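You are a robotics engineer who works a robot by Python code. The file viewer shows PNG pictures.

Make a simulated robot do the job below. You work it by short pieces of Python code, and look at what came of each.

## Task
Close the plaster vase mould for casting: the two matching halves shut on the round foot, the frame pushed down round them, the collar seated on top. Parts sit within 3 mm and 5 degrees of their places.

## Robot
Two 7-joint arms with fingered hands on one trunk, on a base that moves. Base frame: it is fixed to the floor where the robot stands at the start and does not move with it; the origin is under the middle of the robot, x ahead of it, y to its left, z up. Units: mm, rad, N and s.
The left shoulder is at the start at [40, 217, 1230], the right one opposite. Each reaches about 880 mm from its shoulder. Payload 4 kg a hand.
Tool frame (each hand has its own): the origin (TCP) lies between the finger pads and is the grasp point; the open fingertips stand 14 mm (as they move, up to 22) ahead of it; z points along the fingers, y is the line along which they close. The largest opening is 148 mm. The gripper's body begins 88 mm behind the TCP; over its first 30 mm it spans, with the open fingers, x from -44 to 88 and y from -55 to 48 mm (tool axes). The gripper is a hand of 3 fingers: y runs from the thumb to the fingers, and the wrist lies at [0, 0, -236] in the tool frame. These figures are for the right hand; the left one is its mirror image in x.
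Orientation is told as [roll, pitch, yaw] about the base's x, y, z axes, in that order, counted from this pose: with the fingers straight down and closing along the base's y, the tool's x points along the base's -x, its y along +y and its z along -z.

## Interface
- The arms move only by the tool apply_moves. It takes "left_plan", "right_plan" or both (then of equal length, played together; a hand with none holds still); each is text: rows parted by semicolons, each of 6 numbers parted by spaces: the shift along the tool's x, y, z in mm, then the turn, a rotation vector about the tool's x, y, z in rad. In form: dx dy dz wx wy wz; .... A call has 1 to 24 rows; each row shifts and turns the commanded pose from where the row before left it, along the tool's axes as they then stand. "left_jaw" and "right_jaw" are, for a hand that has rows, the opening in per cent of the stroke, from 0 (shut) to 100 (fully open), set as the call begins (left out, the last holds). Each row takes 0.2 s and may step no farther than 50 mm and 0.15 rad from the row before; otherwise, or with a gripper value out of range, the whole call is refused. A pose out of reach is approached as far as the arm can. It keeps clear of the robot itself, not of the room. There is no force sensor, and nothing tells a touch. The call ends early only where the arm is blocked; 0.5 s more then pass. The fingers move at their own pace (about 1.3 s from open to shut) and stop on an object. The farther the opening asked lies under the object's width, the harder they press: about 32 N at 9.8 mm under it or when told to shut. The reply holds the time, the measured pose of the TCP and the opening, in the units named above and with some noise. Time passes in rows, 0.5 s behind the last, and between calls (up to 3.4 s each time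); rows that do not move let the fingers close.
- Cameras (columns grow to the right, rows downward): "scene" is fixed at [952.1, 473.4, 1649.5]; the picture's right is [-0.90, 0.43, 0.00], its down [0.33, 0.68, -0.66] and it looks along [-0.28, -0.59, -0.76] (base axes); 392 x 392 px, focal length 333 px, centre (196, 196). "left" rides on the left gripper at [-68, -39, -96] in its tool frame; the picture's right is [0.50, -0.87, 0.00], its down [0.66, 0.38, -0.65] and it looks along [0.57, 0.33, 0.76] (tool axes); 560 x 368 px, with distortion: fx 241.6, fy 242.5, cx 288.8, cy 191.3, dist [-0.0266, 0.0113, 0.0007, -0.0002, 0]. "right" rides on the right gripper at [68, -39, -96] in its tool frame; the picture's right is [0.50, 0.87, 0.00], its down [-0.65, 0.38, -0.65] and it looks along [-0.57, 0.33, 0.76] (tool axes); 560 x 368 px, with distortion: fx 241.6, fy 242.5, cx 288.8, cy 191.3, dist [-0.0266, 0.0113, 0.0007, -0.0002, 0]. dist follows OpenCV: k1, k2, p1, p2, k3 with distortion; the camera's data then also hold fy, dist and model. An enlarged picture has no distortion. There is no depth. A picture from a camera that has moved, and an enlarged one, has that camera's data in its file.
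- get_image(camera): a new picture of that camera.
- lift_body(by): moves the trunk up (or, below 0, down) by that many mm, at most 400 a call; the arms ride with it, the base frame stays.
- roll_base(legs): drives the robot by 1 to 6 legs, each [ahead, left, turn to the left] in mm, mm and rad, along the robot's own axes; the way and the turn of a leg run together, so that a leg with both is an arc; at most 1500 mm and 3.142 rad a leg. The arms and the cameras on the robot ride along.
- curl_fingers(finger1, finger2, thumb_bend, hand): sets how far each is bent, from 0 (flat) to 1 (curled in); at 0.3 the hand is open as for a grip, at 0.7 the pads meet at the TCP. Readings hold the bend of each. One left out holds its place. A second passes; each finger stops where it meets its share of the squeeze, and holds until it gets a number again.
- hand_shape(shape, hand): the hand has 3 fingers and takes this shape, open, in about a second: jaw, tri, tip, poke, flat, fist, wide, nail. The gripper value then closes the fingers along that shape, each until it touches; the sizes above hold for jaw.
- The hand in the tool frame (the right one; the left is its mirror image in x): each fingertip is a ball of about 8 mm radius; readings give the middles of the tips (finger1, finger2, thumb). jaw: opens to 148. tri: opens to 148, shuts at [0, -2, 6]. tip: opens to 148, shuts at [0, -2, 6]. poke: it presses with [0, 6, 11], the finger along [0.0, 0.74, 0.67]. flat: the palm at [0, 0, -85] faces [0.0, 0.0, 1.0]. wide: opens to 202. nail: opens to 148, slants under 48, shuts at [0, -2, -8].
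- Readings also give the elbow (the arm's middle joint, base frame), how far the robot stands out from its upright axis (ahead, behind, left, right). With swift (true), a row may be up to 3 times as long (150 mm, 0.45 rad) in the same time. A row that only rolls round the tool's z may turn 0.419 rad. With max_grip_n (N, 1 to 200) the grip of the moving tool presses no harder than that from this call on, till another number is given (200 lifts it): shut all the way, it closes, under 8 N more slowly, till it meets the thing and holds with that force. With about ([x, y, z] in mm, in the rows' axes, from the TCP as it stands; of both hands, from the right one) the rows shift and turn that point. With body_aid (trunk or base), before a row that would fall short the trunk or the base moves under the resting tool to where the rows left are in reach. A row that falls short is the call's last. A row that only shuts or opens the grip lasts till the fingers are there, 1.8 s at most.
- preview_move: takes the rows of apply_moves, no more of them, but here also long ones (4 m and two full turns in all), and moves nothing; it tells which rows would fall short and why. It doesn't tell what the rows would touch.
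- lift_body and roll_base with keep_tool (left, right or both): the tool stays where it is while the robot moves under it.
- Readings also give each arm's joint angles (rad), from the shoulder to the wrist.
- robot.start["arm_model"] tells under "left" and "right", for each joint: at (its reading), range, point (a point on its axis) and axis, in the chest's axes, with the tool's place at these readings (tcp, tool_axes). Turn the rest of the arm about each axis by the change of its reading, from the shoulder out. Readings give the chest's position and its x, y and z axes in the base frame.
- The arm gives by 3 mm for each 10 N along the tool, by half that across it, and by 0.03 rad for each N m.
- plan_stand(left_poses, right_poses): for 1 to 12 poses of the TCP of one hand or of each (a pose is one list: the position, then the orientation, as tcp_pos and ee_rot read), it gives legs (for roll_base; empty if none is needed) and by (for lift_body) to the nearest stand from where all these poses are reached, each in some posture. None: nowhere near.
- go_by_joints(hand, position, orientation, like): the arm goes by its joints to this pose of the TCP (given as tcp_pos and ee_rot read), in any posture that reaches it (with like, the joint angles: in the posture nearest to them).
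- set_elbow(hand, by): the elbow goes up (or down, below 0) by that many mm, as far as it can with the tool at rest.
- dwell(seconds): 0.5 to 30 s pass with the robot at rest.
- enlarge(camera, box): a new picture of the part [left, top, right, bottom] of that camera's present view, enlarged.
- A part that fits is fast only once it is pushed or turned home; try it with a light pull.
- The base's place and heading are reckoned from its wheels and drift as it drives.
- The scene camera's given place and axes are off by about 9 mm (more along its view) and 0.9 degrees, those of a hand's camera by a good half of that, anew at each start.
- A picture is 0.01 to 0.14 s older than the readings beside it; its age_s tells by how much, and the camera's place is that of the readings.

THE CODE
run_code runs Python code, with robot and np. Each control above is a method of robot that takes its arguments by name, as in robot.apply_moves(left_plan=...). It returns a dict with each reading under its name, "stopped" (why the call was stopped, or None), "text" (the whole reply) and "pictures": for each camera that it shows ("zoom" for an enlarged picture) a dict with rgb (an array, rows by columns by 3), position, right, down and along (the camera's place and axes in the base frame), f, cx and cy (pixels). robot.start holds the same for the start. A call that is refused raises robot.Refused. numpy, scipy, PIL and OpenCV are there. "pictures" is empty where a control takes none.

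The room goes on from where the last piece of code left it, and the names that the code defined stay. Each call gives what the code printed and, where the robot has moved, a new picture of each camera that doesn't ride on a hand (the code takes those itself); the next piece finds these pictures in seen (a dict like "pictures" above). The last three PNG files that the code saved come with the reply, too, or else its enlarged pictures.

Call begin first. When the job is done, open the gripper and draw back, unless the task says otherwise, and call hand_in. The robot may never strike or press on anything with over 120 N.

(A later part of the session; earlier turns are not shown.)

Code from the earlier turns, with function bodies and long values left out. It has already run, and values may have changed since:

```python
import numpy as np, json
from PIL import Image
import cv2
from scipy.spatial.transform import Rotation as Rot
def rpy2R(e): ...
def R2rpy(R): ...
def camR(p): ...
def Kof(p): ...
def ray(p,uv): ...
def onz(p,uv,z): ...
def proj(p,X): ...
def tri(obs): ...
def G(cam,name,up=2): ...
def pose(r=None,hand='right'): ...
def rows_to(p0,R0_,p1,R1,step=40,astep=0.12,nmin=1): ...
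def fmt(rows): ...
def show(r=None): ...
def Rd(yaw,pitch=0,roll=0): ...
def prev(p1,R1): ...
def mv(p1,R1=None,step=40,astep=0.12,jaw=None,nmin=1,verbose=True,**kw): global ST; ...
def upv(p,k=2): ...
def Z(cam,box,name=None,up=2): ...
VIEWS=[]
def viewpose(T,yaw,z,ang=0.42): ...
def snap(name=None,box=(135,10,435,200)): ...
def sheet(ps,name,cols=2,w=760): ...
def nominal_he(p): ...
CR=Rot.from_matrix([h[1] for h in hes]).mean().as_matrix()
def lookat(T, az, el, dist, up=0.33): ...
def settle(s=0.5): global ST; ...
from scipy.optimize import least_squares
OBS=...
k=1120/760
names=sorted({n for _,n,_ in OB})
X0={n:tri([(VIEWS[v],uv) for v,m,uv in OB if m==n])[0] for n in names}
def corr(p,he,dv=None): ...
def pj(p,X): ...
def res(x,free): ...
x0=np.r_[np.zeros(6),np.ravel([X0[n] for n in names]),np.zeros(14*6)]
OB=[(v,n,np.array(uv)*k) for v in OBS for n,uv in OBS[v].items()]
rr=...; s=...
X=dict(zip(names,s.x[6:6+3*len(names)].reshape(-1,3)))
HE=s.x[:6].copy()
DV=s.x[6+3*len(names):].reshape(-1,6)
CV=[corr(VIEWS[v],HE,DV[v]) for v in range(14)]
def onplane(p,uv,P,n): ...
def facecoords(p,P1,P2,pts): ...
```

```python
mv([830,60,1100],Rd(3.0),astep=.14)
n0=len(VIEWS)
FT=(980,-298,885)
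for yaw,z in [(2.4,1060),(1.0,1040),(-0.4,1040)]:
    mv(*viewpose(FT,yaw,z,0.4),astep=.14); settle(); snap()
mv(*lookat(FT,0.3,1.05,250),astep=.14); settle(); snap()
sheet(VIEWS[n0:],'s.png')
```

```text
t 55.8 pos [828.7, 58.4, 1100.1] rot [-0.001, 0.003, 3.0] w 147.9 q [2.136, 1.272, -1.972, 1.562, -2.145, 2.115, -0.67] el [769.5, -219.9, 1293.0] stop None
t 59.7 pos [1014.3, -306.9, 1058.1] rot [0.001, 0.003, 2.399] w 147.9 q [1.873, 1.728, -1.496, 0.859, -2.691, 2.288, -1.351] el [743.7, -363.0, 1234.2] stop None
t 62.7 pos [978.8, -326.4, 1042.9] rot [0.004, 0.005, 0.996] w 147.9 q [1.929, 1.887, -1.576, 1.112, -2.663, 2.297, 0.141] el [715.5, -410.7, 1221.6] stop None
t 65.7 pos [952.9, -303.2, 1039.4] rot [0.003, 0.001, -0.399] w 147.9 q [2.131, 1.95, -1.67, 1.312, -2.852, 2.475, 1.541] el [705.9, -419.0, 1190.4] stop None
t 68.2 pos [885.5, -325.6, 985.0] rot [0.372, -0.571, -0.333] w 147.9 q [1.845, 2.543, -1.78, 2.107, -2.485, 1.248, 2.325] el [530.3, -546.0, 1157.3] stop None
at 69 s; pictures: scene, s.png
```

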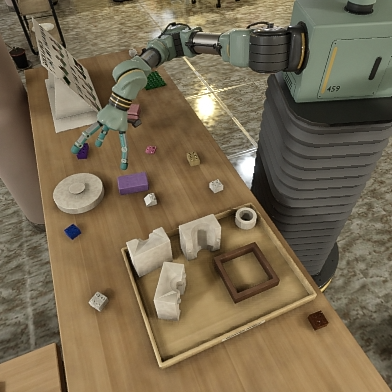

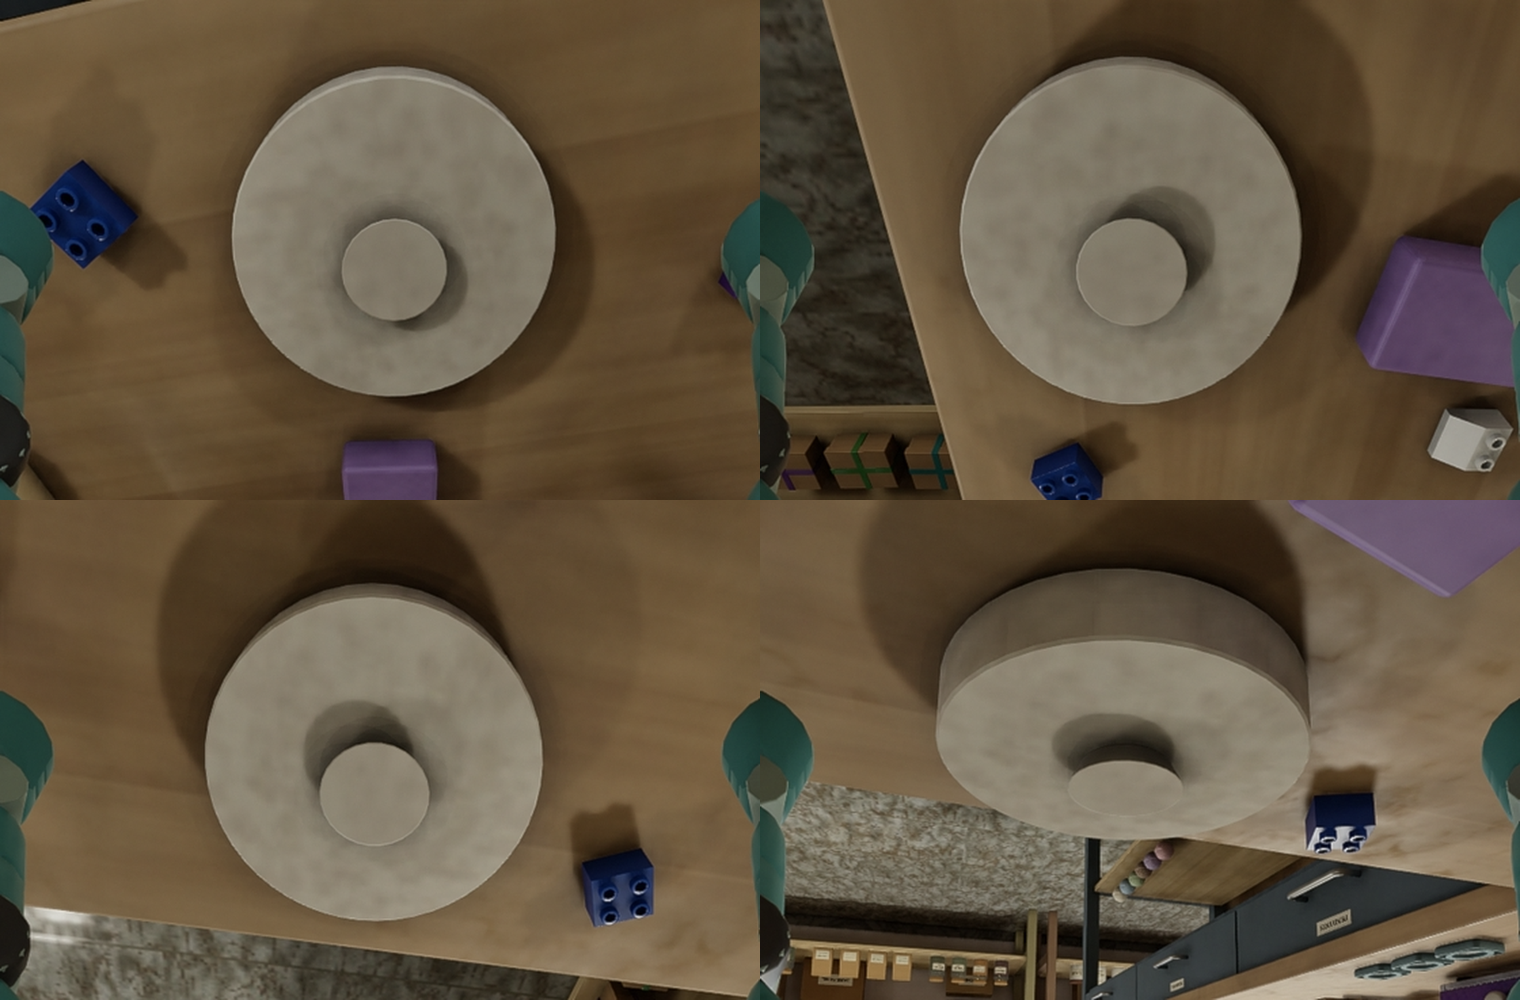

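```python
from scipy.ndimage import map_coordinates, gaussian_filter
def grayf(p):
    if 'g' not in p: p['g']=gaussian_filter(p['rgb'].astype(np.float32),(1.2,1.2,0))
    return p['g']
def edgesearch(p,uv,nrm,rng,minc=1.0):
    g=grayf(p); ts=np.arange(-rng,rng+.01,.5)
    P=uv[:,None,:]+nrm[:,None,:]*ts[None,:,None]
    tg=np.c_[-nrm[:,1],nrm[:,0]]
    prof=0
    for o in (-2,0,2):
        Q=P+tg[:,None,:]*o
        prof=prof+np.stack([map_coordinates(g[...,c],[Q[...,1],Q[...,0]],order=1,mode='nearest') for c in range(3)],-1)/3
    d=np.linalg.norm(np.gradient(prof,axis=1),axis=2)*2
    i=np.clip(d.argmax(1),1,len(ts)-2); a,b,c=[d[np.arange(len(i)),i+j] for j in(-1,0,1)]
    off=ts[i]+.5*np.clip(.5*(a-c)/np.minimum(a-2*b+c,-1e-6),-1,1)
    H,W=g.shape[:2]
    ok=(b>minc)&(np.abs(off)<rng-.6)&(uv[:,0]>5)&(uv[:,0]<W-5)&(uv[:,1]>5)&(uv[:,1]<H-5)
    return uv+nrm*off[:,None],ok
def circ(c,r,th): return np.c_[c[0]+r*np.cos(th),c[1]+r*np.sin(th),np.full(len(th),c[2])]
def fitmodel(model,x0,cams,rngs=(12,6,3,3),minc=1.5,prior=None,verbose=True):
    # model(x,i)-> (P, P+dP) 3D samples and tangent neighbours for camera i ; cams: list or function of x
    x=np.array(x0,float)
    getc=cams if callable(cams) else (lambda x:cams)
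    for rng in rngs:
        D=[]
        for i,p in enumerate(getc(x)):
            P,P2=model(x,i); uv=pj(p,P); t=pj(p,P2)-uv; t/=np.linalg.norm(t,axis=1)[:,None]; n=np.c_[-t[:,1],t[:,0]]
            e,ok=edgesearch(p,uv,n,rng,minc); D.append((e,n,ok))
        def f(x):
            r=[(np.sum((pj(p,model(x,i)[0])-e)*n,1))[ok] for i,(p,(e,n,ok)) in enumerate(zip(getc(x),D))]
            if prior is not None: r.append(prior(x))
            return np.concatenate(r)
        s=least_squares(f,x,loss='cauchy',f_scale=max(.7,rng/5),x_scale='jac'); x=s.x
    if verbose: print('fit',x,'n',len(s.fun),'med',np.median(np.abs(s.fun)).round(2))
    return x
def draw(p,curves,name=None,col=(255,0,0)):
    im=p['rgb'].copy()
    for P in curves:
        for u in pj(p,P):
            if np.all(np.abs(u)<5000): cv2.circle(im,(int(u[0]*16),int(u[1]*16)),16,col,-1,cv2.LINE_AA,4)
    if name: Image.fromarray(im).save(name)
    return im
FV=[corr(VIEWS[v],HE) for v in range(14,18)]
c0,_=tri([(FV[i],np.array(uv)*k) for i,uv in enumerate([(394,270),(371,272),(375,294),(365,288)])]); print(c0,_)
th=np.linspace(0,2*np.pi,90,endpoint=False)
xb=fitmodel(lambda x,i:(circ(x[:3],x[3],th),circ(x[:3],x[3],th+.01)),np.r_[c0,21],FV)
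def farth(p,c,half=1.3,n=60,near=False):
    a=np.arctan2(c[1]-p['position'][1],c[0]-p['position'][0])+(np.pi if near else 0); return a+np.linspace(-half,half,n)
ths=[farth(p,c0,1.6) for p in FV]
xf=fitmodel(lambda x,i:(circ(x[:3],x[3],ths[i]),circ(x[:3],x[3],ths[i]+.01)),np.r_[xb[:2],xb[2]-9,68],FV,rngs=(25,12,6,3))
tn=farth(FV[3],c0,1.0,near=True)
xt=fitmodel(lambda x,i:(circ([*xf[:2],x[0]],xf[3],tn),circ([*xf[:2],x[0]],xf[3],tn+.01)),[862],FV[3:],rngs=(20,6,3))
sheet([draw(p,[circ(xb[:3],xb[3],th),circ(xf[:3],xf[3],th),circ([*xf[:2],xt[0]],xf[3],tn)]) for p in FV],'s.png')
zz=Z('right',[235,85,325,145],'z.png')
```

```text
[ 985.337 -304.795  893.281] [0.8, 0.5, 0.6, 0.6]
fit [ 985.65  -305.128  894.945   23.928] n 228 med 0.39
fit [ 985.504 -304.999  884.403   74.836] n 206 med 0.61
fit [860.922] n 60 med 0.41
at 69 s; pictures: s.png, z.png
```

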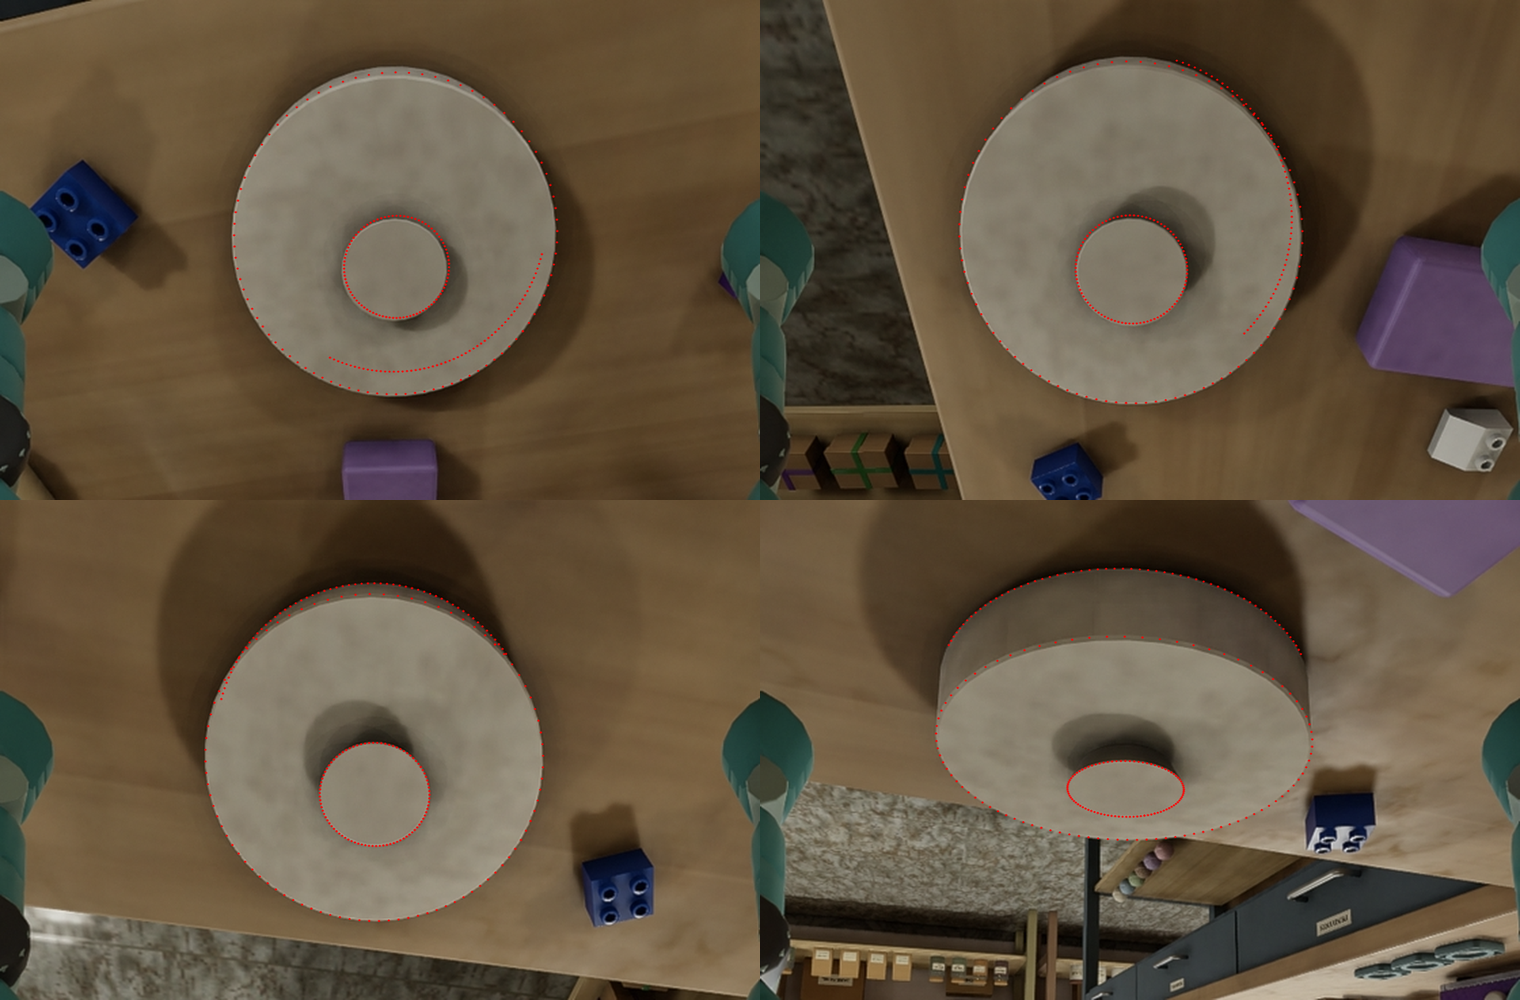

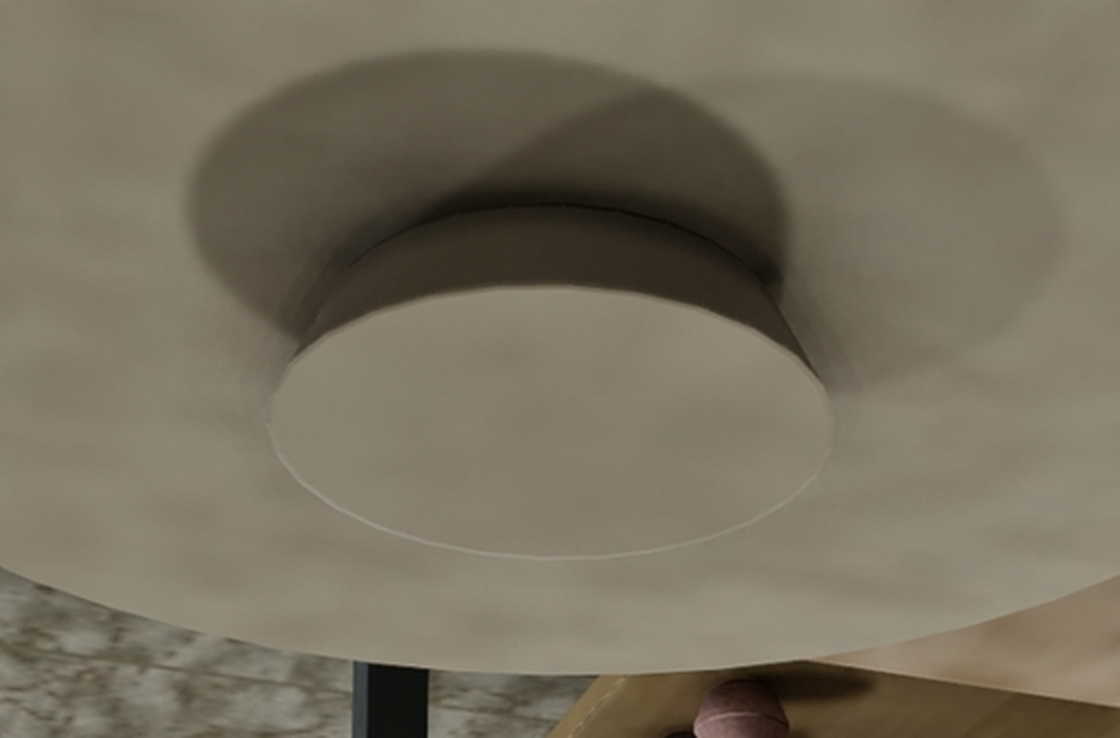

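```python
FOOT=np.array([985.6,-305.0,884.7])
mv([900,-200,1090],Rd(0.5),astep=.14)
mv([850,40,1110],Rd(0.96),astep=.14)
BM=[]
for b in (0.2,0.3,0.35,0.4,0.45,0.5,0.55,0.6,0.65):
    r=robot.curl_fingers(finger1=b,finger2=b,thumb_bend=b,hand='right')
    print(b,r['right_bend'],r['right_fingertips'],r['right_grip_width']); BM.append((b,r['right_fingertips']))
ST=robot.curl_fingers(finger1=.35,finger2=.35,thumb_bend=.6,hand='right'); print(ST['text'])
Z('scene',[90,110,230,250],'z.png'); G('right','r.png');
```

```text
t 70.9 pos [901.3, -200.5, 1088.9] rot [0.004, -0.004, 0.497] w 147.9 q [1.038, 1.929, -1.004, 1.593, -2.044, 1.984, 1.36] el [712.9, -411.3, 1306.8] stop None
t 72.9 pos [851.0, 41.6, 1108.8] rot [0.001, 0.003, 0.962] w 147.9 q [1.36, 1.267, -0.902, 1.496, -2.873, 2.749, 0.815] el [773.1, -207.5, 1227.9] stop None
0.2 [0.21, 0.21, 0.12] [[80.9, 46.3, 0.1], [-81.1, 47.0, -0.2], [0.5, -94.2, -0.2]] 146.5
0.3 [0.3, 0.3, 0.22] [[70.9, 41.0, 6.5], [-71.3, 41.0, 5.7], [0.6, -81.8, 5.8]] 126.7
0.35 [0.35, 0.35, 0.34] [[63.4, 36.2, 6.0], [-63.2, 36.5, 5.6], [-0.1, -72.0, 6.0]] 110.6
0.4 [0.4, 0.4, 0.39] [[54.4, 31.8, 6.0], [-55.2, 32.1, 6.3], [0.3, -63.3, 6.4]] 95.0
0.45 [0.45, 0.45, 0.43] [[46.7, 26.7, 6.1], [-47.2, 26.5, 6.3], [-0.2, -54.8, 6.0]] 79.4
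0.5 [0.5, 0.5, 0.5] [[39.8, 23.2, 6.2], [-39.8, 23.6, 6.5], [-0.5, -45.1, 6.3]] 63.2
0.55 [0.55, 0.55, 0.55] [[30.6, 18.8, 5.8], [-30.8, 18.1, 6.2], [0.4, -35.6, 6.0]] 47.2
0.6 [0.6, 0.6, 0.6] [[22.5, 13.5, 6.7], [-22.5, 12.7, 6.3], [-0.1, -26.7, 6.2]] 31.6
0.65 [0.65, 0.65, 0.65] [[14.9, 8.7, 6.3], [-15.2, 9.2, 6.7], [0.6, -16.5, 6.2]] 14.9
time_s: 82.2
left_tcp_pos: [253.6, 338.0, 1150.7]
left_ee_rot: [0.004, 0.001, 1.218]
left_grip_width: 147.5
left_shape: jaw
left_bend: [0.3, 0.3, 0.3]
left_fingertips: [[-71.2, 41.3, 5.9], [70.8, 41.4, 6.2], [-0.4, -82.5, 6.4]]
left_joint angles: [1.89, 0.489, -1.574, 1.625, -1.998, 2.1, -1.131]
left_elbow: [-22.1, 286.4, 1342.4]
right_tcp_pos: [851.0, 41.5, 1108.8]
right_ee_rot: [0.001, 0.002, 0.959]
right_grip_width: 67.3
right_shape: fingers
right_bend: [0.38, 0.38, 0.61]
right_fingertips: [[56.8, 33.1, 8.0], [-57.4, 33.4, 8.8], [-0.1, -26.5, 6.0]]
right_joint angles: [1.356, 1.269, -0.899, 1.497, -2.871, 2.747, 0.817]
right_elbow: [773.4, -206.5, 1227.6]
trunk travel left (down, up): [-408.0, 98.0]
robot x, y, heading: [193.7, -172.5, 1.216]
stands out: [597.0, 276.0, 423.0, 628.0]
chest position: [196.3, -170.3, 1236.1]
chest axes: [[0.3465, 0.9381, -0.0042], [-0.9381, 0.3465, 0.0016], [0.0029, 0.0034, 1.0]]
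at 82 s; pictures: scene, z.png, r.png
```

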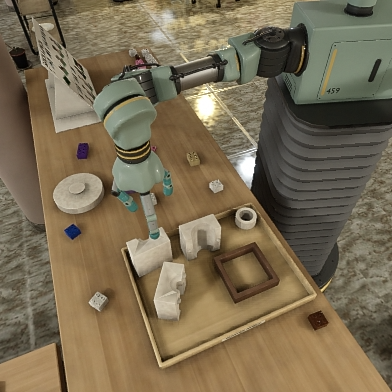

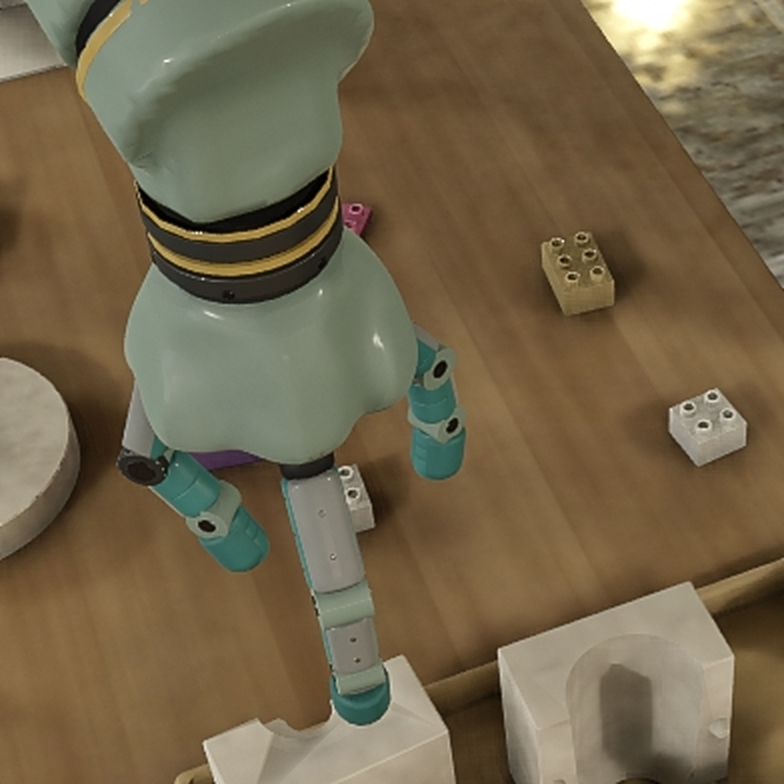

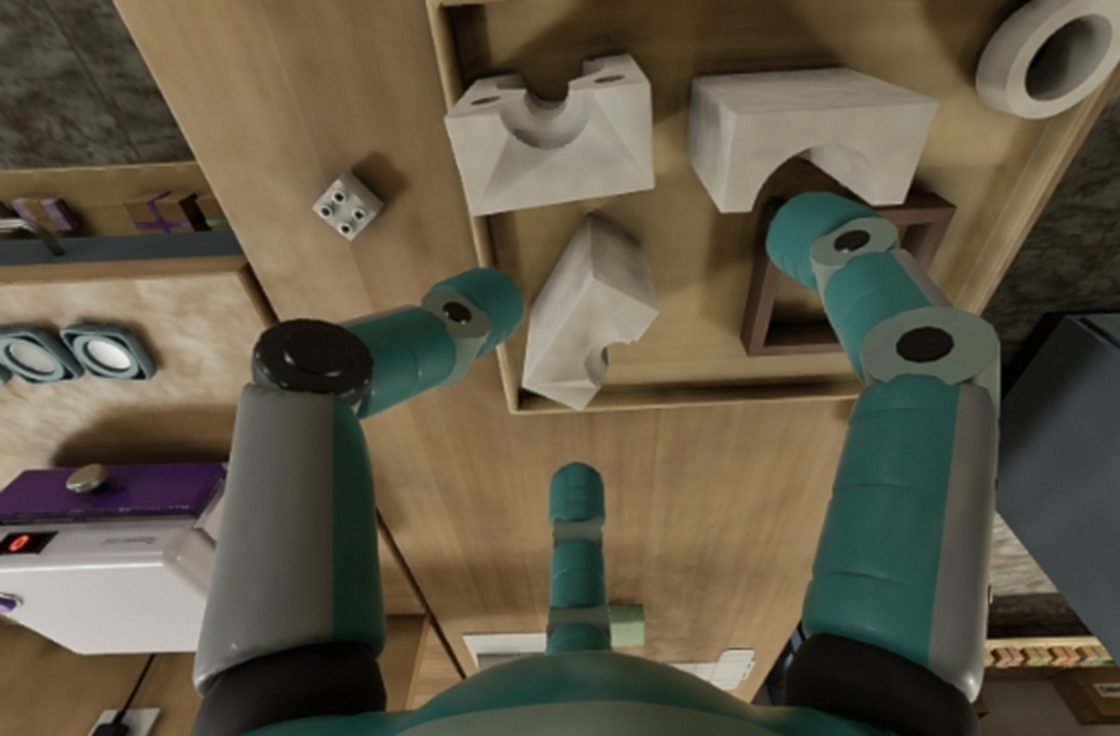

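```python
ST=robot.set_elbow(hand='right',by=70); show()
def perr(p1,R1):
    p,R=pose(); return p-np.array(p1),Rot.from_matrix(R@R1.T).as_rotvec()
def go(p1,R1,tol=0.5,atol=0.003,it=3,verbose=True,**kw):
    mv(p1,R1,verbose=False,**kw)
    for i in range(it):
        if ST['stopped']: break
        settle(); e,w=perr(p1,R1)
        if np.abs(e).max()<tol and np.abs(w).max()<atol: break
        mv(p1,R1,verbose=False)
    else: settle()
    e,w=perr(p1,R1)
    if verbose: show(); print('   err',e,w)
def curl(f,t,f2=None,n=1):
    global ST
    ST=robot.curl_fingers(finger1=f,finger2=f if f2 is None else f2,thumb_bend=t,hand='right')
    settle(0.5*n)
    print('bend',ST['right_bend'],'tips',ST['right_fingertips'],'stop',ST['stopped'])
cB=np.mean([X['B%d'%i] for i in (1,2,3,4)],0); yB=0.965
def nvec(y): return np.array([-np.sin(y),np.cos(y),0])
def uvec(y): return np.array([np.cos(y),np.sin(y),0])
gB=cB-21.4*nvec(yB); gB[2]=946; print(gB)
curl(.33,.61)
go(gB+[0,0,55],Rd(yB))
p=corr(Z('right',[110,0,470,237]),HE)
def seg(a,b,n=20,m=0.0): 
    t=np.linspace(m,1-m,n)[:,None]; return np.array(a)*(1-t)+np.array(b)*t
def rect(P,n=20): return np.vstack([seg(P[i],P[(i+1)%4],n) for i in range(4)])
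t,R=pose()
draw(p,[rect([X['B%d'%i] for i in (1,2,3,4)]),t+np.array(ST['right_fingertips'])@R.T],'r.png');
```

```text
t 83.9 pos [851.1, 41.5, 1108.8] rot [0.001, 0.002, 0.959] w 73.1 q [1.431, 1.299, -1.054, 1.51, -2.653, 2.539, 1.0] el [776.0, -216.1, 1246.0] stop None
[870.047 131.832 946.   ]
bend [0.33, 0.33, 0.61] tips [[67.1, 38.2, 5.9], [-67.2, 38.5, 6.2], [-0.3, -25.2, 6.7]] stop None
t 90.6 pos [870.4, 131.7, 1000.5] rot [0.004, -0.003, 0.963] w 76.8 q [1.265, 1.049, -1.052, 1.182, -2.555, 2.152, 1.152] el [761.3, -129.8, 1201.5] stop None
   err [ 0.353 -0.132 -0.5  ] [ 0.005  0.002 -0.002]
at 91 s; pictures: scene, r.png
```

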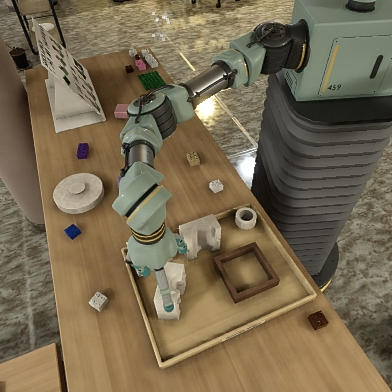

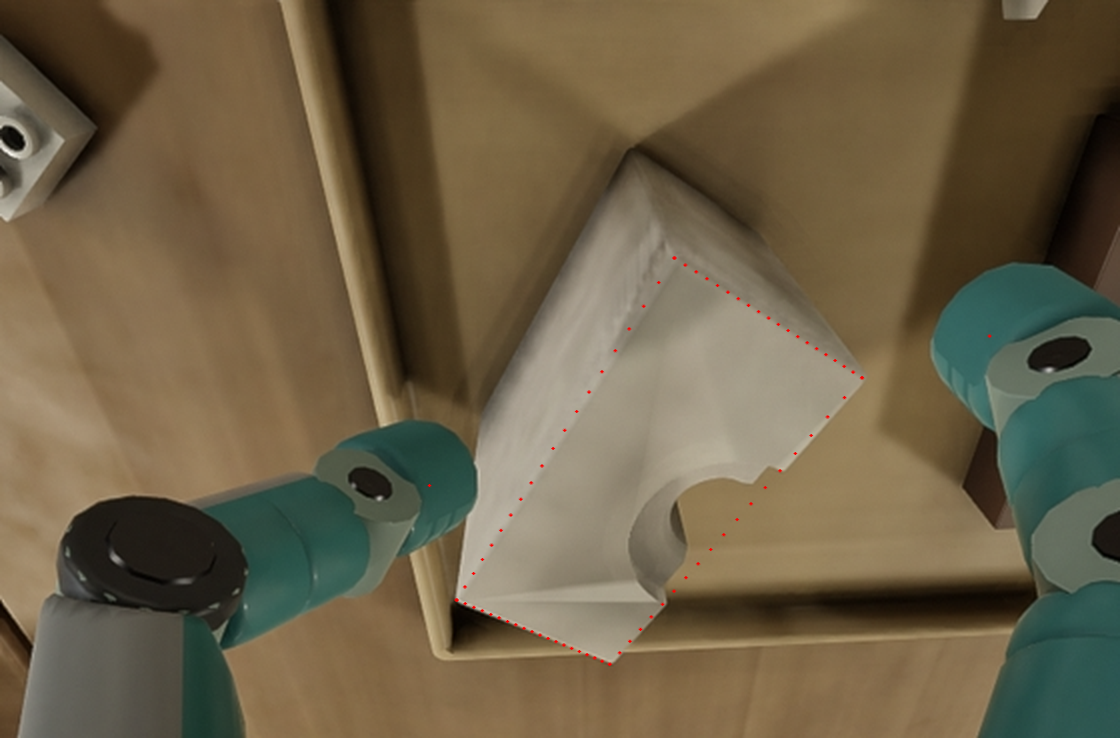

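```python
go(gB,Rd(yB),step=15)
curl(.365,.665)
p=corr(Z('right',[110,60,470,297]),HE)
t,R=pose()
draw(p,[rect([X['B%d'%i] for i in (1,2,3,4)]),t+np.array(ST['right_fingertips'])@R.T],'r.png');
Z('scene',[130,235,220,325],'z.png');
```

```text
t 95.7 pos [869.9, 132.6, 946.0] rot [0.004, 0.002, 0.962] w 76.8 q [1.133, 1.023, -1.002, 1.152, -2.517, 2.016, 1.21] el [758.9, -128.4, 1172.4] stop None
   err [-0.147  0.768  0.   ] [ 0.001  0.004 -0.003]
bend [0.36, 0.36, 0.66] tips [[62.0, 35.0, 5.2], [-60.8, 35.2, 6.3], [-0.2, -15.1, 6.3]] stop None
at 97 s; pictures: scene, r.png, z.png
```

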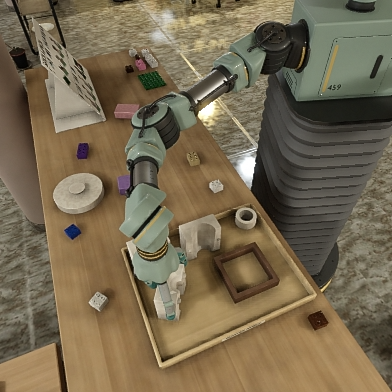

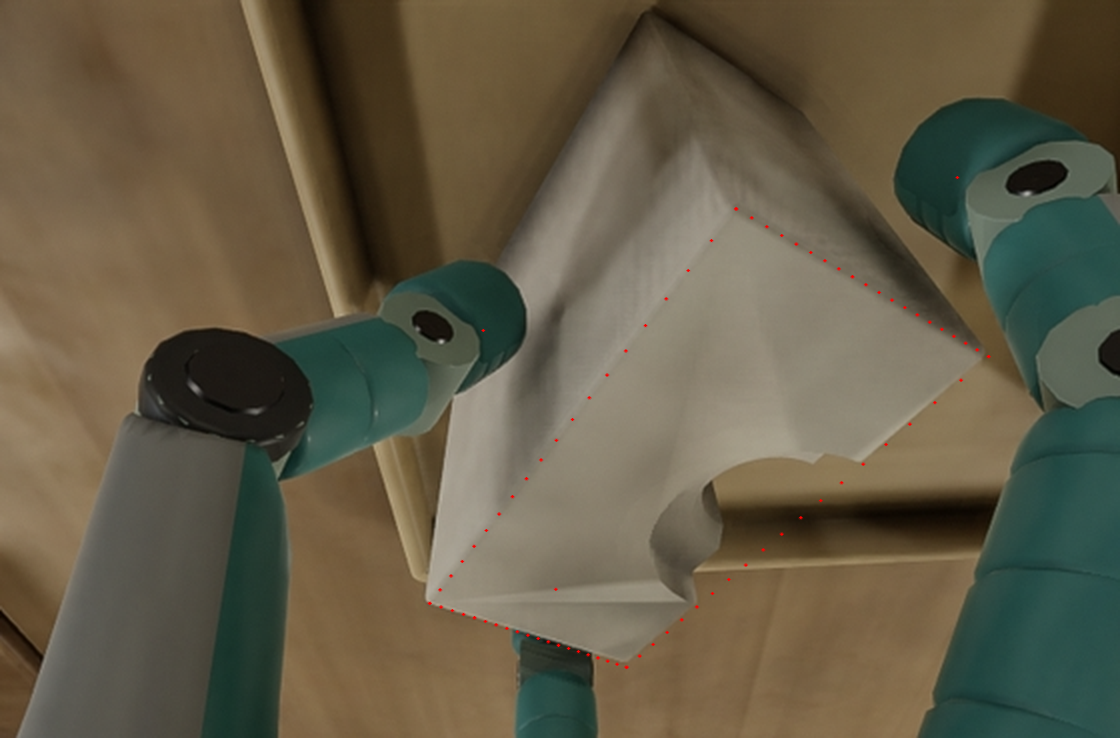

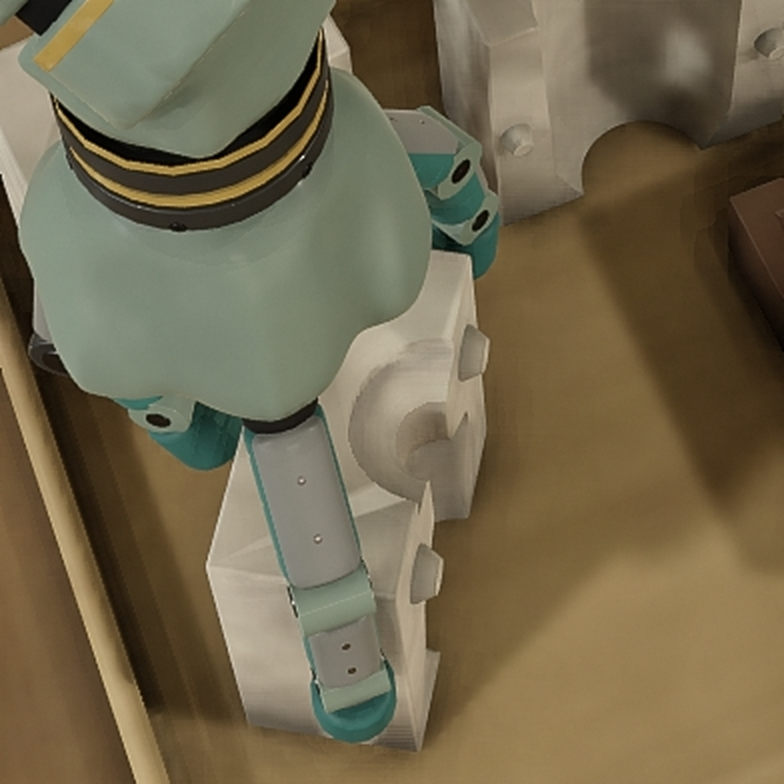

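```python
curl(.39,.685)
curl(.5,.8,n=2); show()
def halfmodel(c,yaw,tilt=(0,0)):
    R=Rot.from_rotvec([tilt[0],tilt[1],0]).as_matrix()
    u=R@uvec(yaw);n=R@nvec(yaw);w=R@[0,0,1.]
    top=[c+a*47.2*u+b*23.4*n for a,b in((-1,-1),(-1,1),(1,1),(1,-1))]   # back(-u), parting(-u), parting(+u), back(+u)
    return top,[q-98.3*w for q in top]
p=corr(Z('right',[110,60,470,297]),HE)
draw(p,[rect([X['B%d'%i] for i in (1,2,3,4)])],'r0.png');
t,R=pose()
mv(t+[0,0,14],step=5); settle(); show(); print(ST['right_fingertips'])
p=corr(Z('right',[110,60,470,297]),HE)
t2,R2=pose()
draw(p,[rect([t2+R2@R.T@(X['B%d'%i]-t) for i in (1,2,3,4)])],'r1.png');
Z('scene',[130,235,220,325],'z.png');
```

```text
bend [0.39, 0.39, 0.68] tips [[57.6, 33.5, 5.5], [-57.0, 33.0, 5.2], [0.1, -12.4, 5.7]] stop None
bend [0.42, 0.42, 0.89] tips [[53.0, 26.2, 6.6], [-53.0, 27.0, 7.0], [-0.7, 12.3, -6.8]] stop None
t 100.7 pos [870.8, 133.1, 947.3] rot [0.006, -0.001, 0.962] w 41.8 q [1.134, 1.025, -1.002, 1.15, -2.515, 2.016, 1.208] el [758.9, -128.4, 1172.4] stop None
t 101.9 pos [870.5, 132.6, 960.5] rot [0.004, 0.005, 0.961] w 42.5 q [1.168, 1.031, -1.019, 1.162, -2.525, 2.049, 1.199] el [762.6, -129.1, 1180.7] stop None
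t 102.4 pos [870.5, 132.1, 960.4] rot [0.004, 0.003, 0.961] w 42.5 q [1.166, 1.033, -1.019, 1.164, -2.525, 2.049, 1.199] el [760.4, -127.7, 1180.7] stop None
[[52.8, 23.4, 7.9], [-53.4, 24.1, 7.6], [-0.2, 11.0, -11.3]]
at 102 s; pictures: scene, r0.png, r1.png, z.png
```

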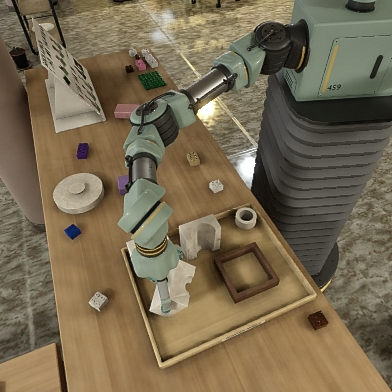

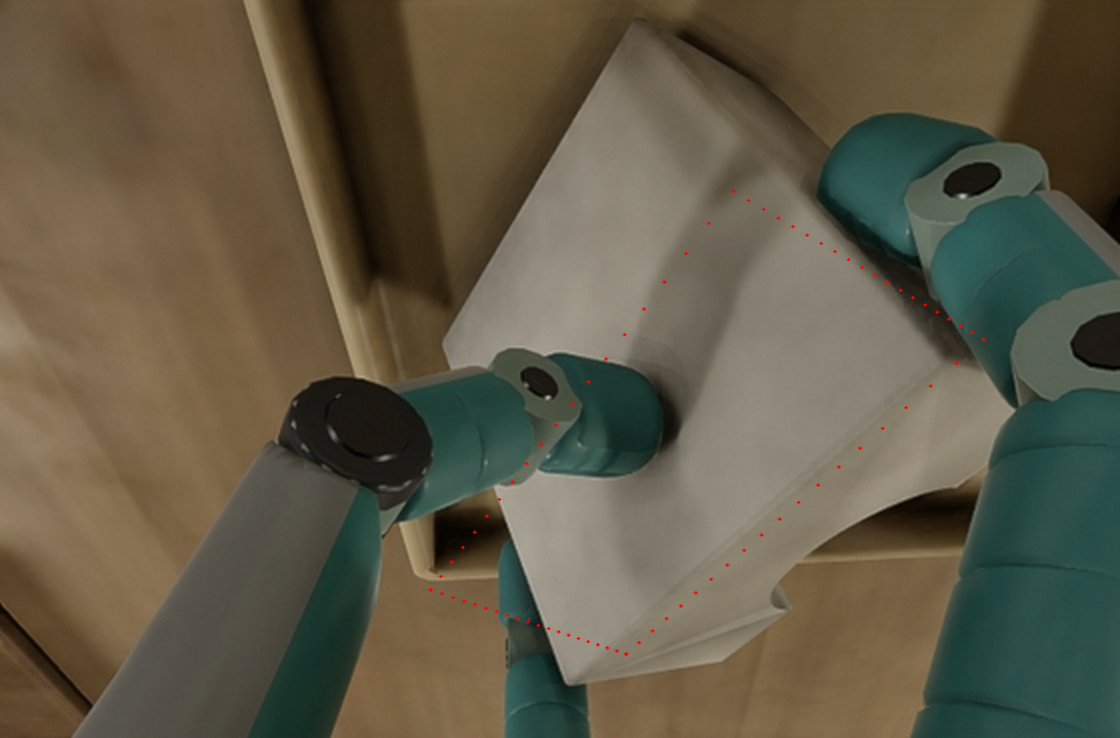

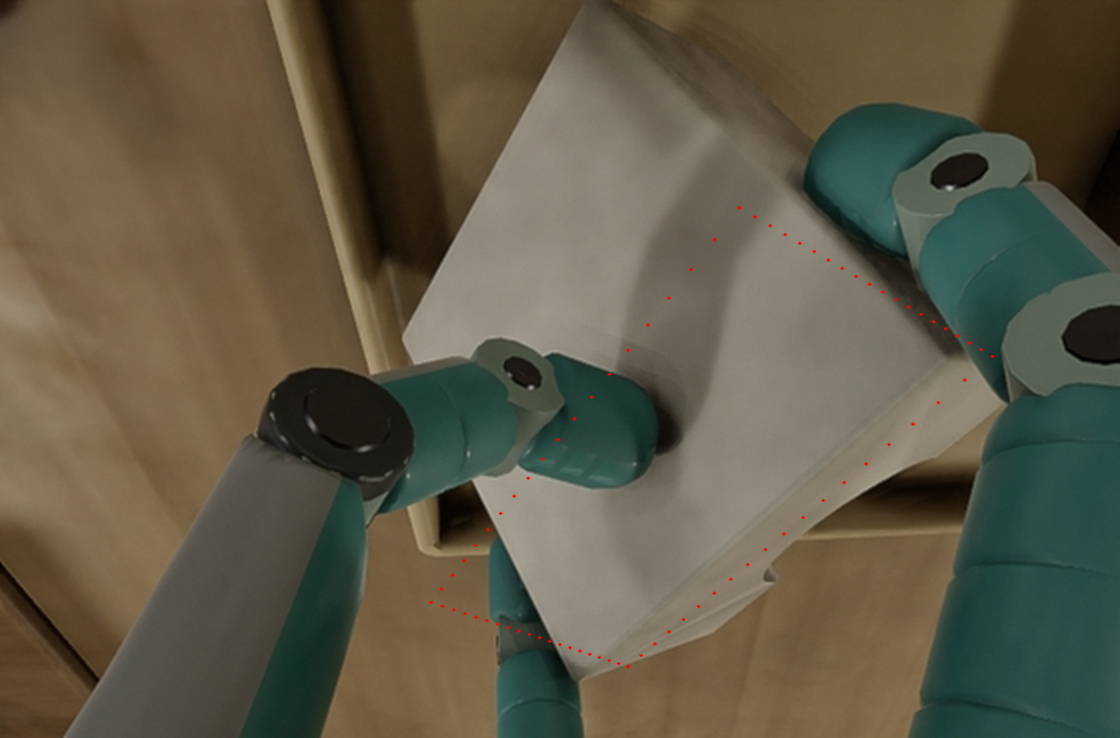

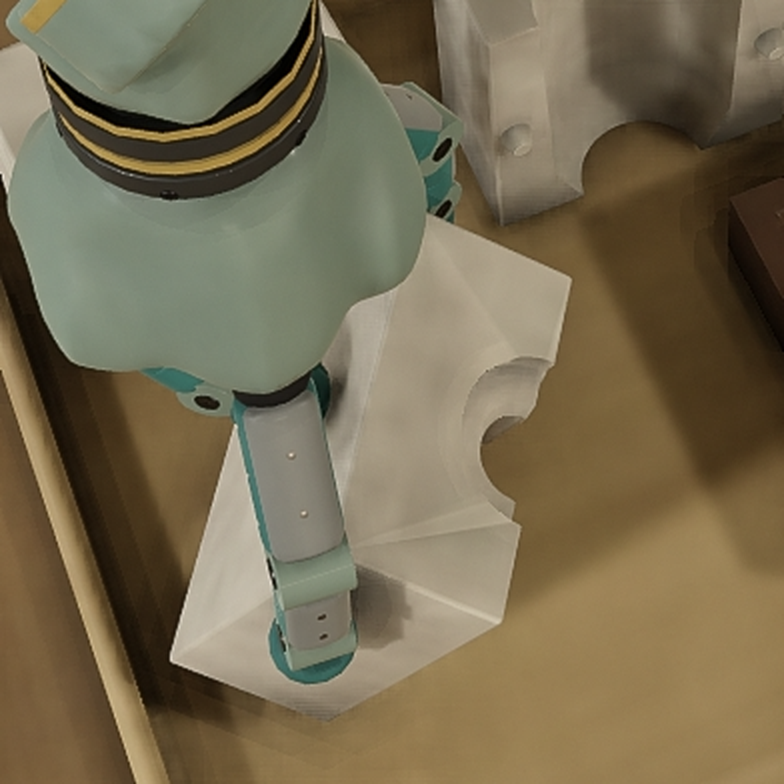

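```python
# half model: origin at top centre; axes u (along length), n (to parting face), w (up)
HL,HT,HH=47.2,23.4,98.3
def hp(a,b,c): return np.array([a*HL,b*HT,-c*HH])
def pnp(obs,c0,R0_):
    def f(x):
        R=Rot.from_rotvec(x[3:]).as_matrix()@R0_
        return np.concatenate([pj(p,x[:3]+R@P)[0]-uv for p,P,uv in obs])
    s=least_squares(f,np.r_[c0,0,0,0],loss='soft_l1',f_scale=2); print('res',s.fun.round(1))
    return s.x[:3],Rot.from_rotvec(s.x[3:]).as_matrix()@R0_
def Rz(y): return Rot.from_euler('z',y).as_matrix()
# tool x = -u, so the camera-side end is u=-1
obs=[(p,hp(1,-1,1),(403,335)),(p,hp(1,-1,0),(580,682)),(p,hp(-1,-1,0),(952,358)),(p,hp(1,1,0),(715,632)),(p,hp(-1,-1,1),(592,-4))]
c,Rb=pnp(obs,cB+[0,0,14],Rz(yB)@Rot.from_rotvec([-.6,0,0]).as_matrix())
print(c,Rot.from_matrix(Rz(-yB)@Rb).as_rotvec())
t,R=pose()
for a in (-1,1):
  for b in (-1,1): print(a,b,c+Rb@hp(a,b,1))
print('tips in block',[(Rb.T@(t+R@np.array(q)-c)).round(1) for q in ST['right_fingertips']])
def halfedges(c,Rb,n=20):
    T=[c+Rb@hp(a,b,0) for a,b in((-1,-1),(-1,1),(1,1),(1,-1))];B=[c+Rb@hp(a,b,1) for a,b in((-1,-1),(-1,1),(1,1),(1,-1))]
    return [rect(T,n),rect(B,n)]+[seg(a,b,n) for a,b in zip(T,B)]
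draw(p,halfedges(c,Rb),'r1.png');
```

```text
res [ 0.9  5.  -0.6  0.2  0.2 -0.  -0.8 -1.2  0.2 -0.7]
[826.991 161.909 972.594] [-0.545  0.001 -0.004]
-1 -1 [858.091  82.573 900.644]
-1 1 [825.272 105.496 876.402]
1 -1 [912.16  159.954 900.617]
1 1 [879.341 182.878 876.375]
tips in block [array([-52.3, -14.8, -32.2]), array([ 53.9, -14.2, -31.8]), array([  0.7, -35.3, -22.4])]
at 102 s; pictures: r1.png
```

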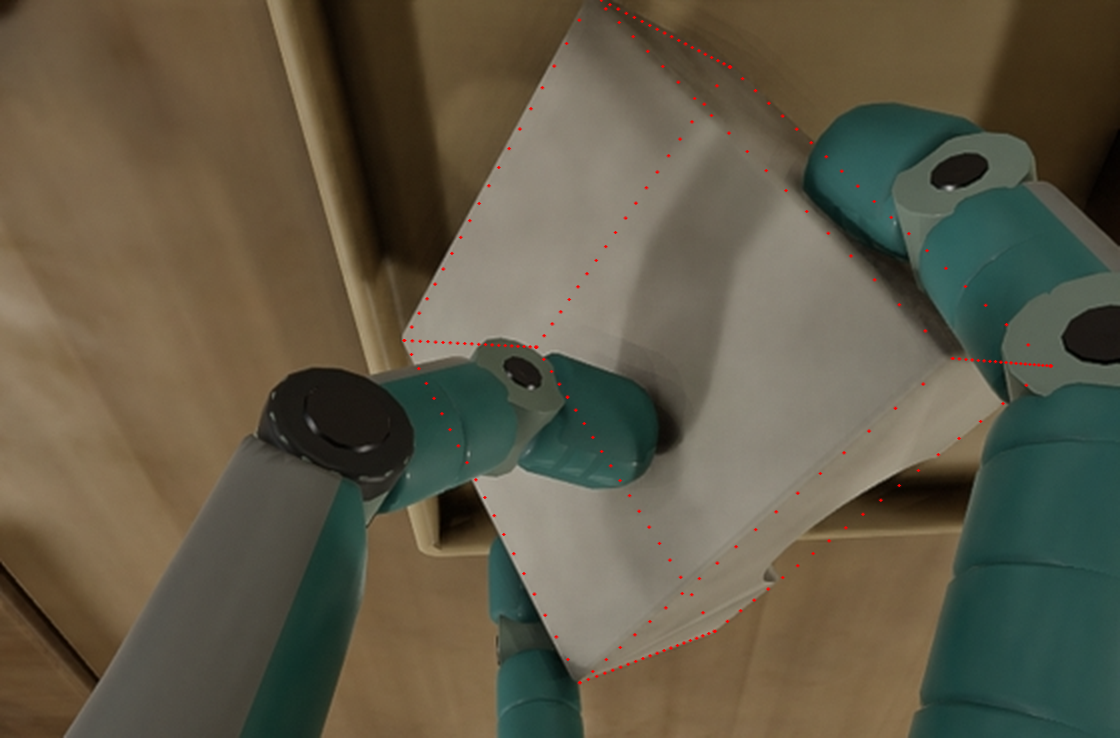

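```python
ST=robot.curl_fingers(thumb_bend=.62,hand='right'); settle(1.0); print(ST['right_bend'],ST['right_fingertips'])
t,R=pose()
mv(t+20*nvec(yB)+[0,0,-7],Rd(yB),step=5); settle(); show()
p=corr(Z('right',[110,40,470,277]),HE)
t2,R2=pose()
draw(p,halfedges(t2+R2@R.T@(c-t),R2@R.T@Rb),'r1.png'); print(ST['right_fingertips'])
Z('scene',[130,235,220,325],'z.png');
```

```text
[0.43, 0.43, 0.62] [[52.8, 23.4, 7.9], [-53.4, 24.1, 7.6], [0.4, -22.0, 5.7]]
t 106.0 pos [855.0, 143.1, 951.6] rot [0.0, 0.005, 0.971] w 55.2 q [1.152, 1.011, -1.019, 1.201, -2.532, 2.047, 1.246] el [754.2, -124.9, 1173.5] stop None
t 106.5 pos [854.9, 143.1, 951.5] rot [0.0, 0.005, 0.971] w 55.2 q [1.152, 1.011, -1.019, 1.201, -2.531, 2.047, 1.246] el [756.8, -120.2, 1172.0] stop None
[[52.8, 23.4, 7.9], [-53.4, 24.1, 7.6], [0.4, -22.0, 5.7]]
at 107 s; pictures: scene, r1.png, z.png
```

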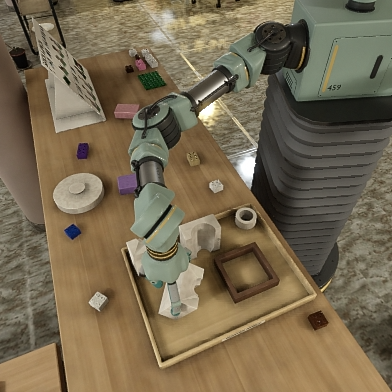

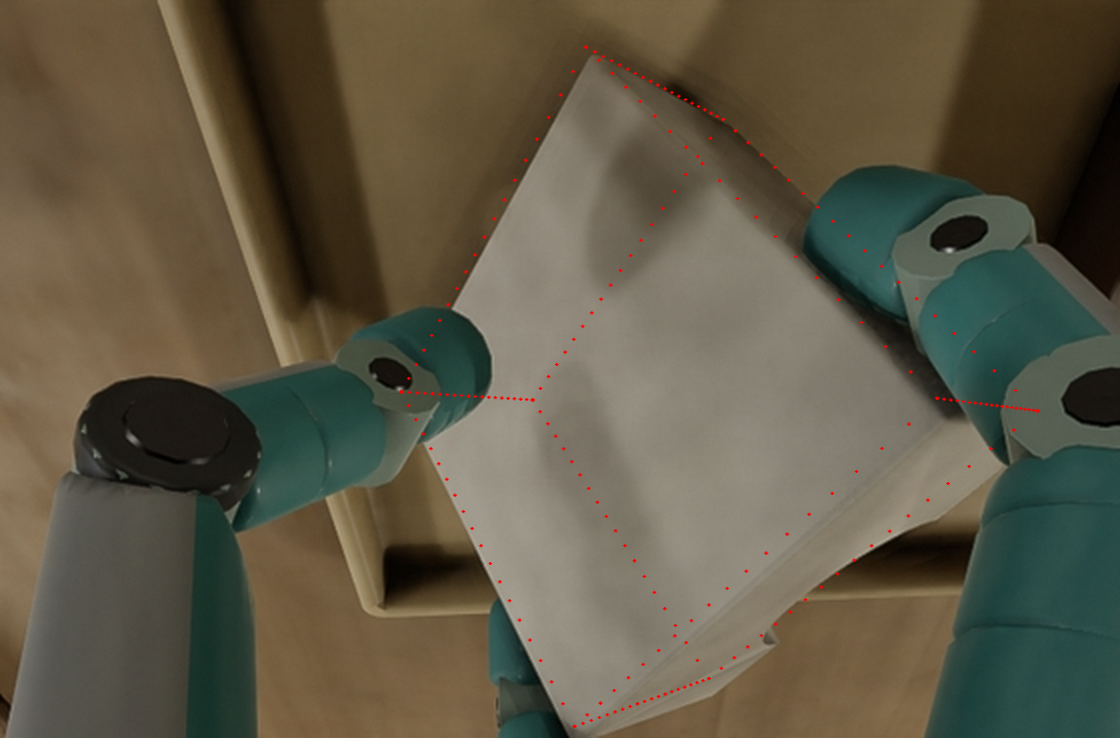

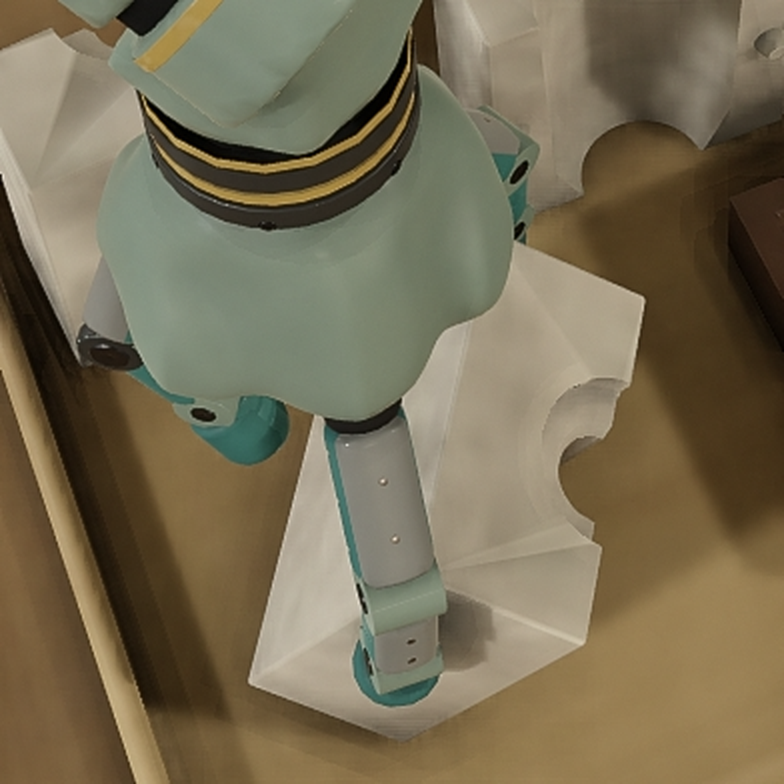

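```python
def rawhe():
    q=Z('right',[110,40,470,277]); q['st']=ST; a,b=nominal_he(q); print(a,Rot.from_matrix(b@CR.T).as_rotvec()); return q
q=rawhe(); print(t,t2,c)
obs=[(p,hp(1,-1,0),(580,744)),(p,hp(-1,-1,0),(950,420)),(p,hp(1,1,0),(715,695)),(p,hp(-1,-1,1),(593,57)),(p,hp(1,-1,1),(403,397))]
c,Rb=pnp(obs,c,Rb)
print(c,Rot.from_matrix(Rz(-yB)@Rb).as_rotvec(),[c+Rb@hp(a,1,1) for a in(-1,1)])
t,R=pose()
print('tips in block',[(Rb.T@(t+R@np.array(q)-c)).round(1) for q in ST['right_fingertips']])
```

```text
[ 68.417 -37.608 -97.659] [ 0.002 -0.     0.001]
[870.6 132.2 960.2] [854.9 143.1 951.5] [826.991 161.909 972.594]
res [-1.8  0.   0.9 -0.  -0.7 -1.7 -0.4 -0.3  1.9  4.5]
[810.259 173.422 967.425] [-0.542  0.003  0.008] [array([808.666, 116.764, 871.375]), array([861.875, 194.738, 870.886])]
tips in block [array([-52.6, -13.9, -36.2]), array([ 53.6, -13.5, -35.6]), array([ -0.2, -53.9, -57.7])]
at 107 s; pictures: 172_zoom.png
```

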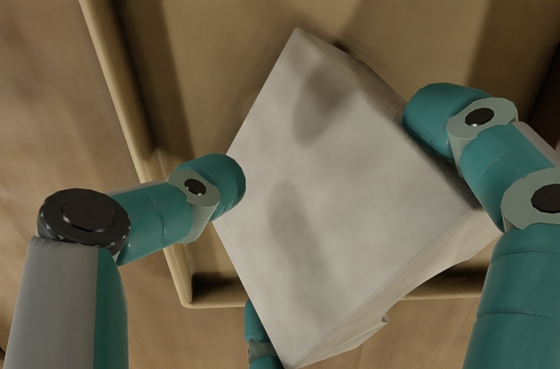

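```python
CP=np.array([68.,-39,-96])
def campose(q):
    R=camR(q).T@CR; return np.array(q['position'],float)-R@CP,R
def pose(r=None,hand='right'):
    if r is not None: return np.array(r[hand+'_tcp_pos'],float),rpy2R(r[hand+'_ee_rot'])
    return campose(robot.get_image(camera='right')['pictures']['right'])
def path(pts,R1=None,**kw):
    global ST
    p0,Rc=pose(); rows=[]
    for q in pts:
        rows.append(np.r_[Rc.T@(np.array(q)-p0),0,0,0]); p0=np.array(q)
    ST=robot.apply_moves(right_plan=fmt(rows),**kw)
    if ST['stopped']: print('STOPPED',ST['stopped'])
t,R=pose(); print(t)
piv=np.mean([t+R@np.array(q) for q in ST['right_fingertips'][:2]],0)
edge=c+Rb@hp(0,1,1); rel=piv-edge; n=nvec(yB)
rad=np.hypot(rel@n,rel[2]); a0=np.arctan2(-rel@n,rel[2]); print(rad,a0)
dz=866-edge[2]-0.5
def arcpt(da): return t+[0,0,dz]-n*rad*(np.sin(a0+da)-np.sin(a0))+np.array([0,0,rad*(np.cos(a0+da)-np.cos(a0))])
path([t+[0,0,dz*.5],t+[0,0,dz],t+[0,0,dz]]+[arcpt(a) for a in np.linspace(0,.3,9)[1:]])
settle(); print(pose()[0],arcpt(.3),ST['right_fingertips'])
p=corr(Z('right',[110,40,470,277],'r.png'),HE)
Z('scene',[130,235,220,325],'z.png');
```

```text
[853.524 143.706 953.289]
74.43980805418107 -0.025395193266487797
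[872.671 131.399 944.542] [871.671 131.136 944.893] [[52.8, 23.4, 7.9], [-54.7, 24.2, 6.6], [0.4, -22.0, 5.7]]
at 110 s; pictures: scene, r.png, z.png
```

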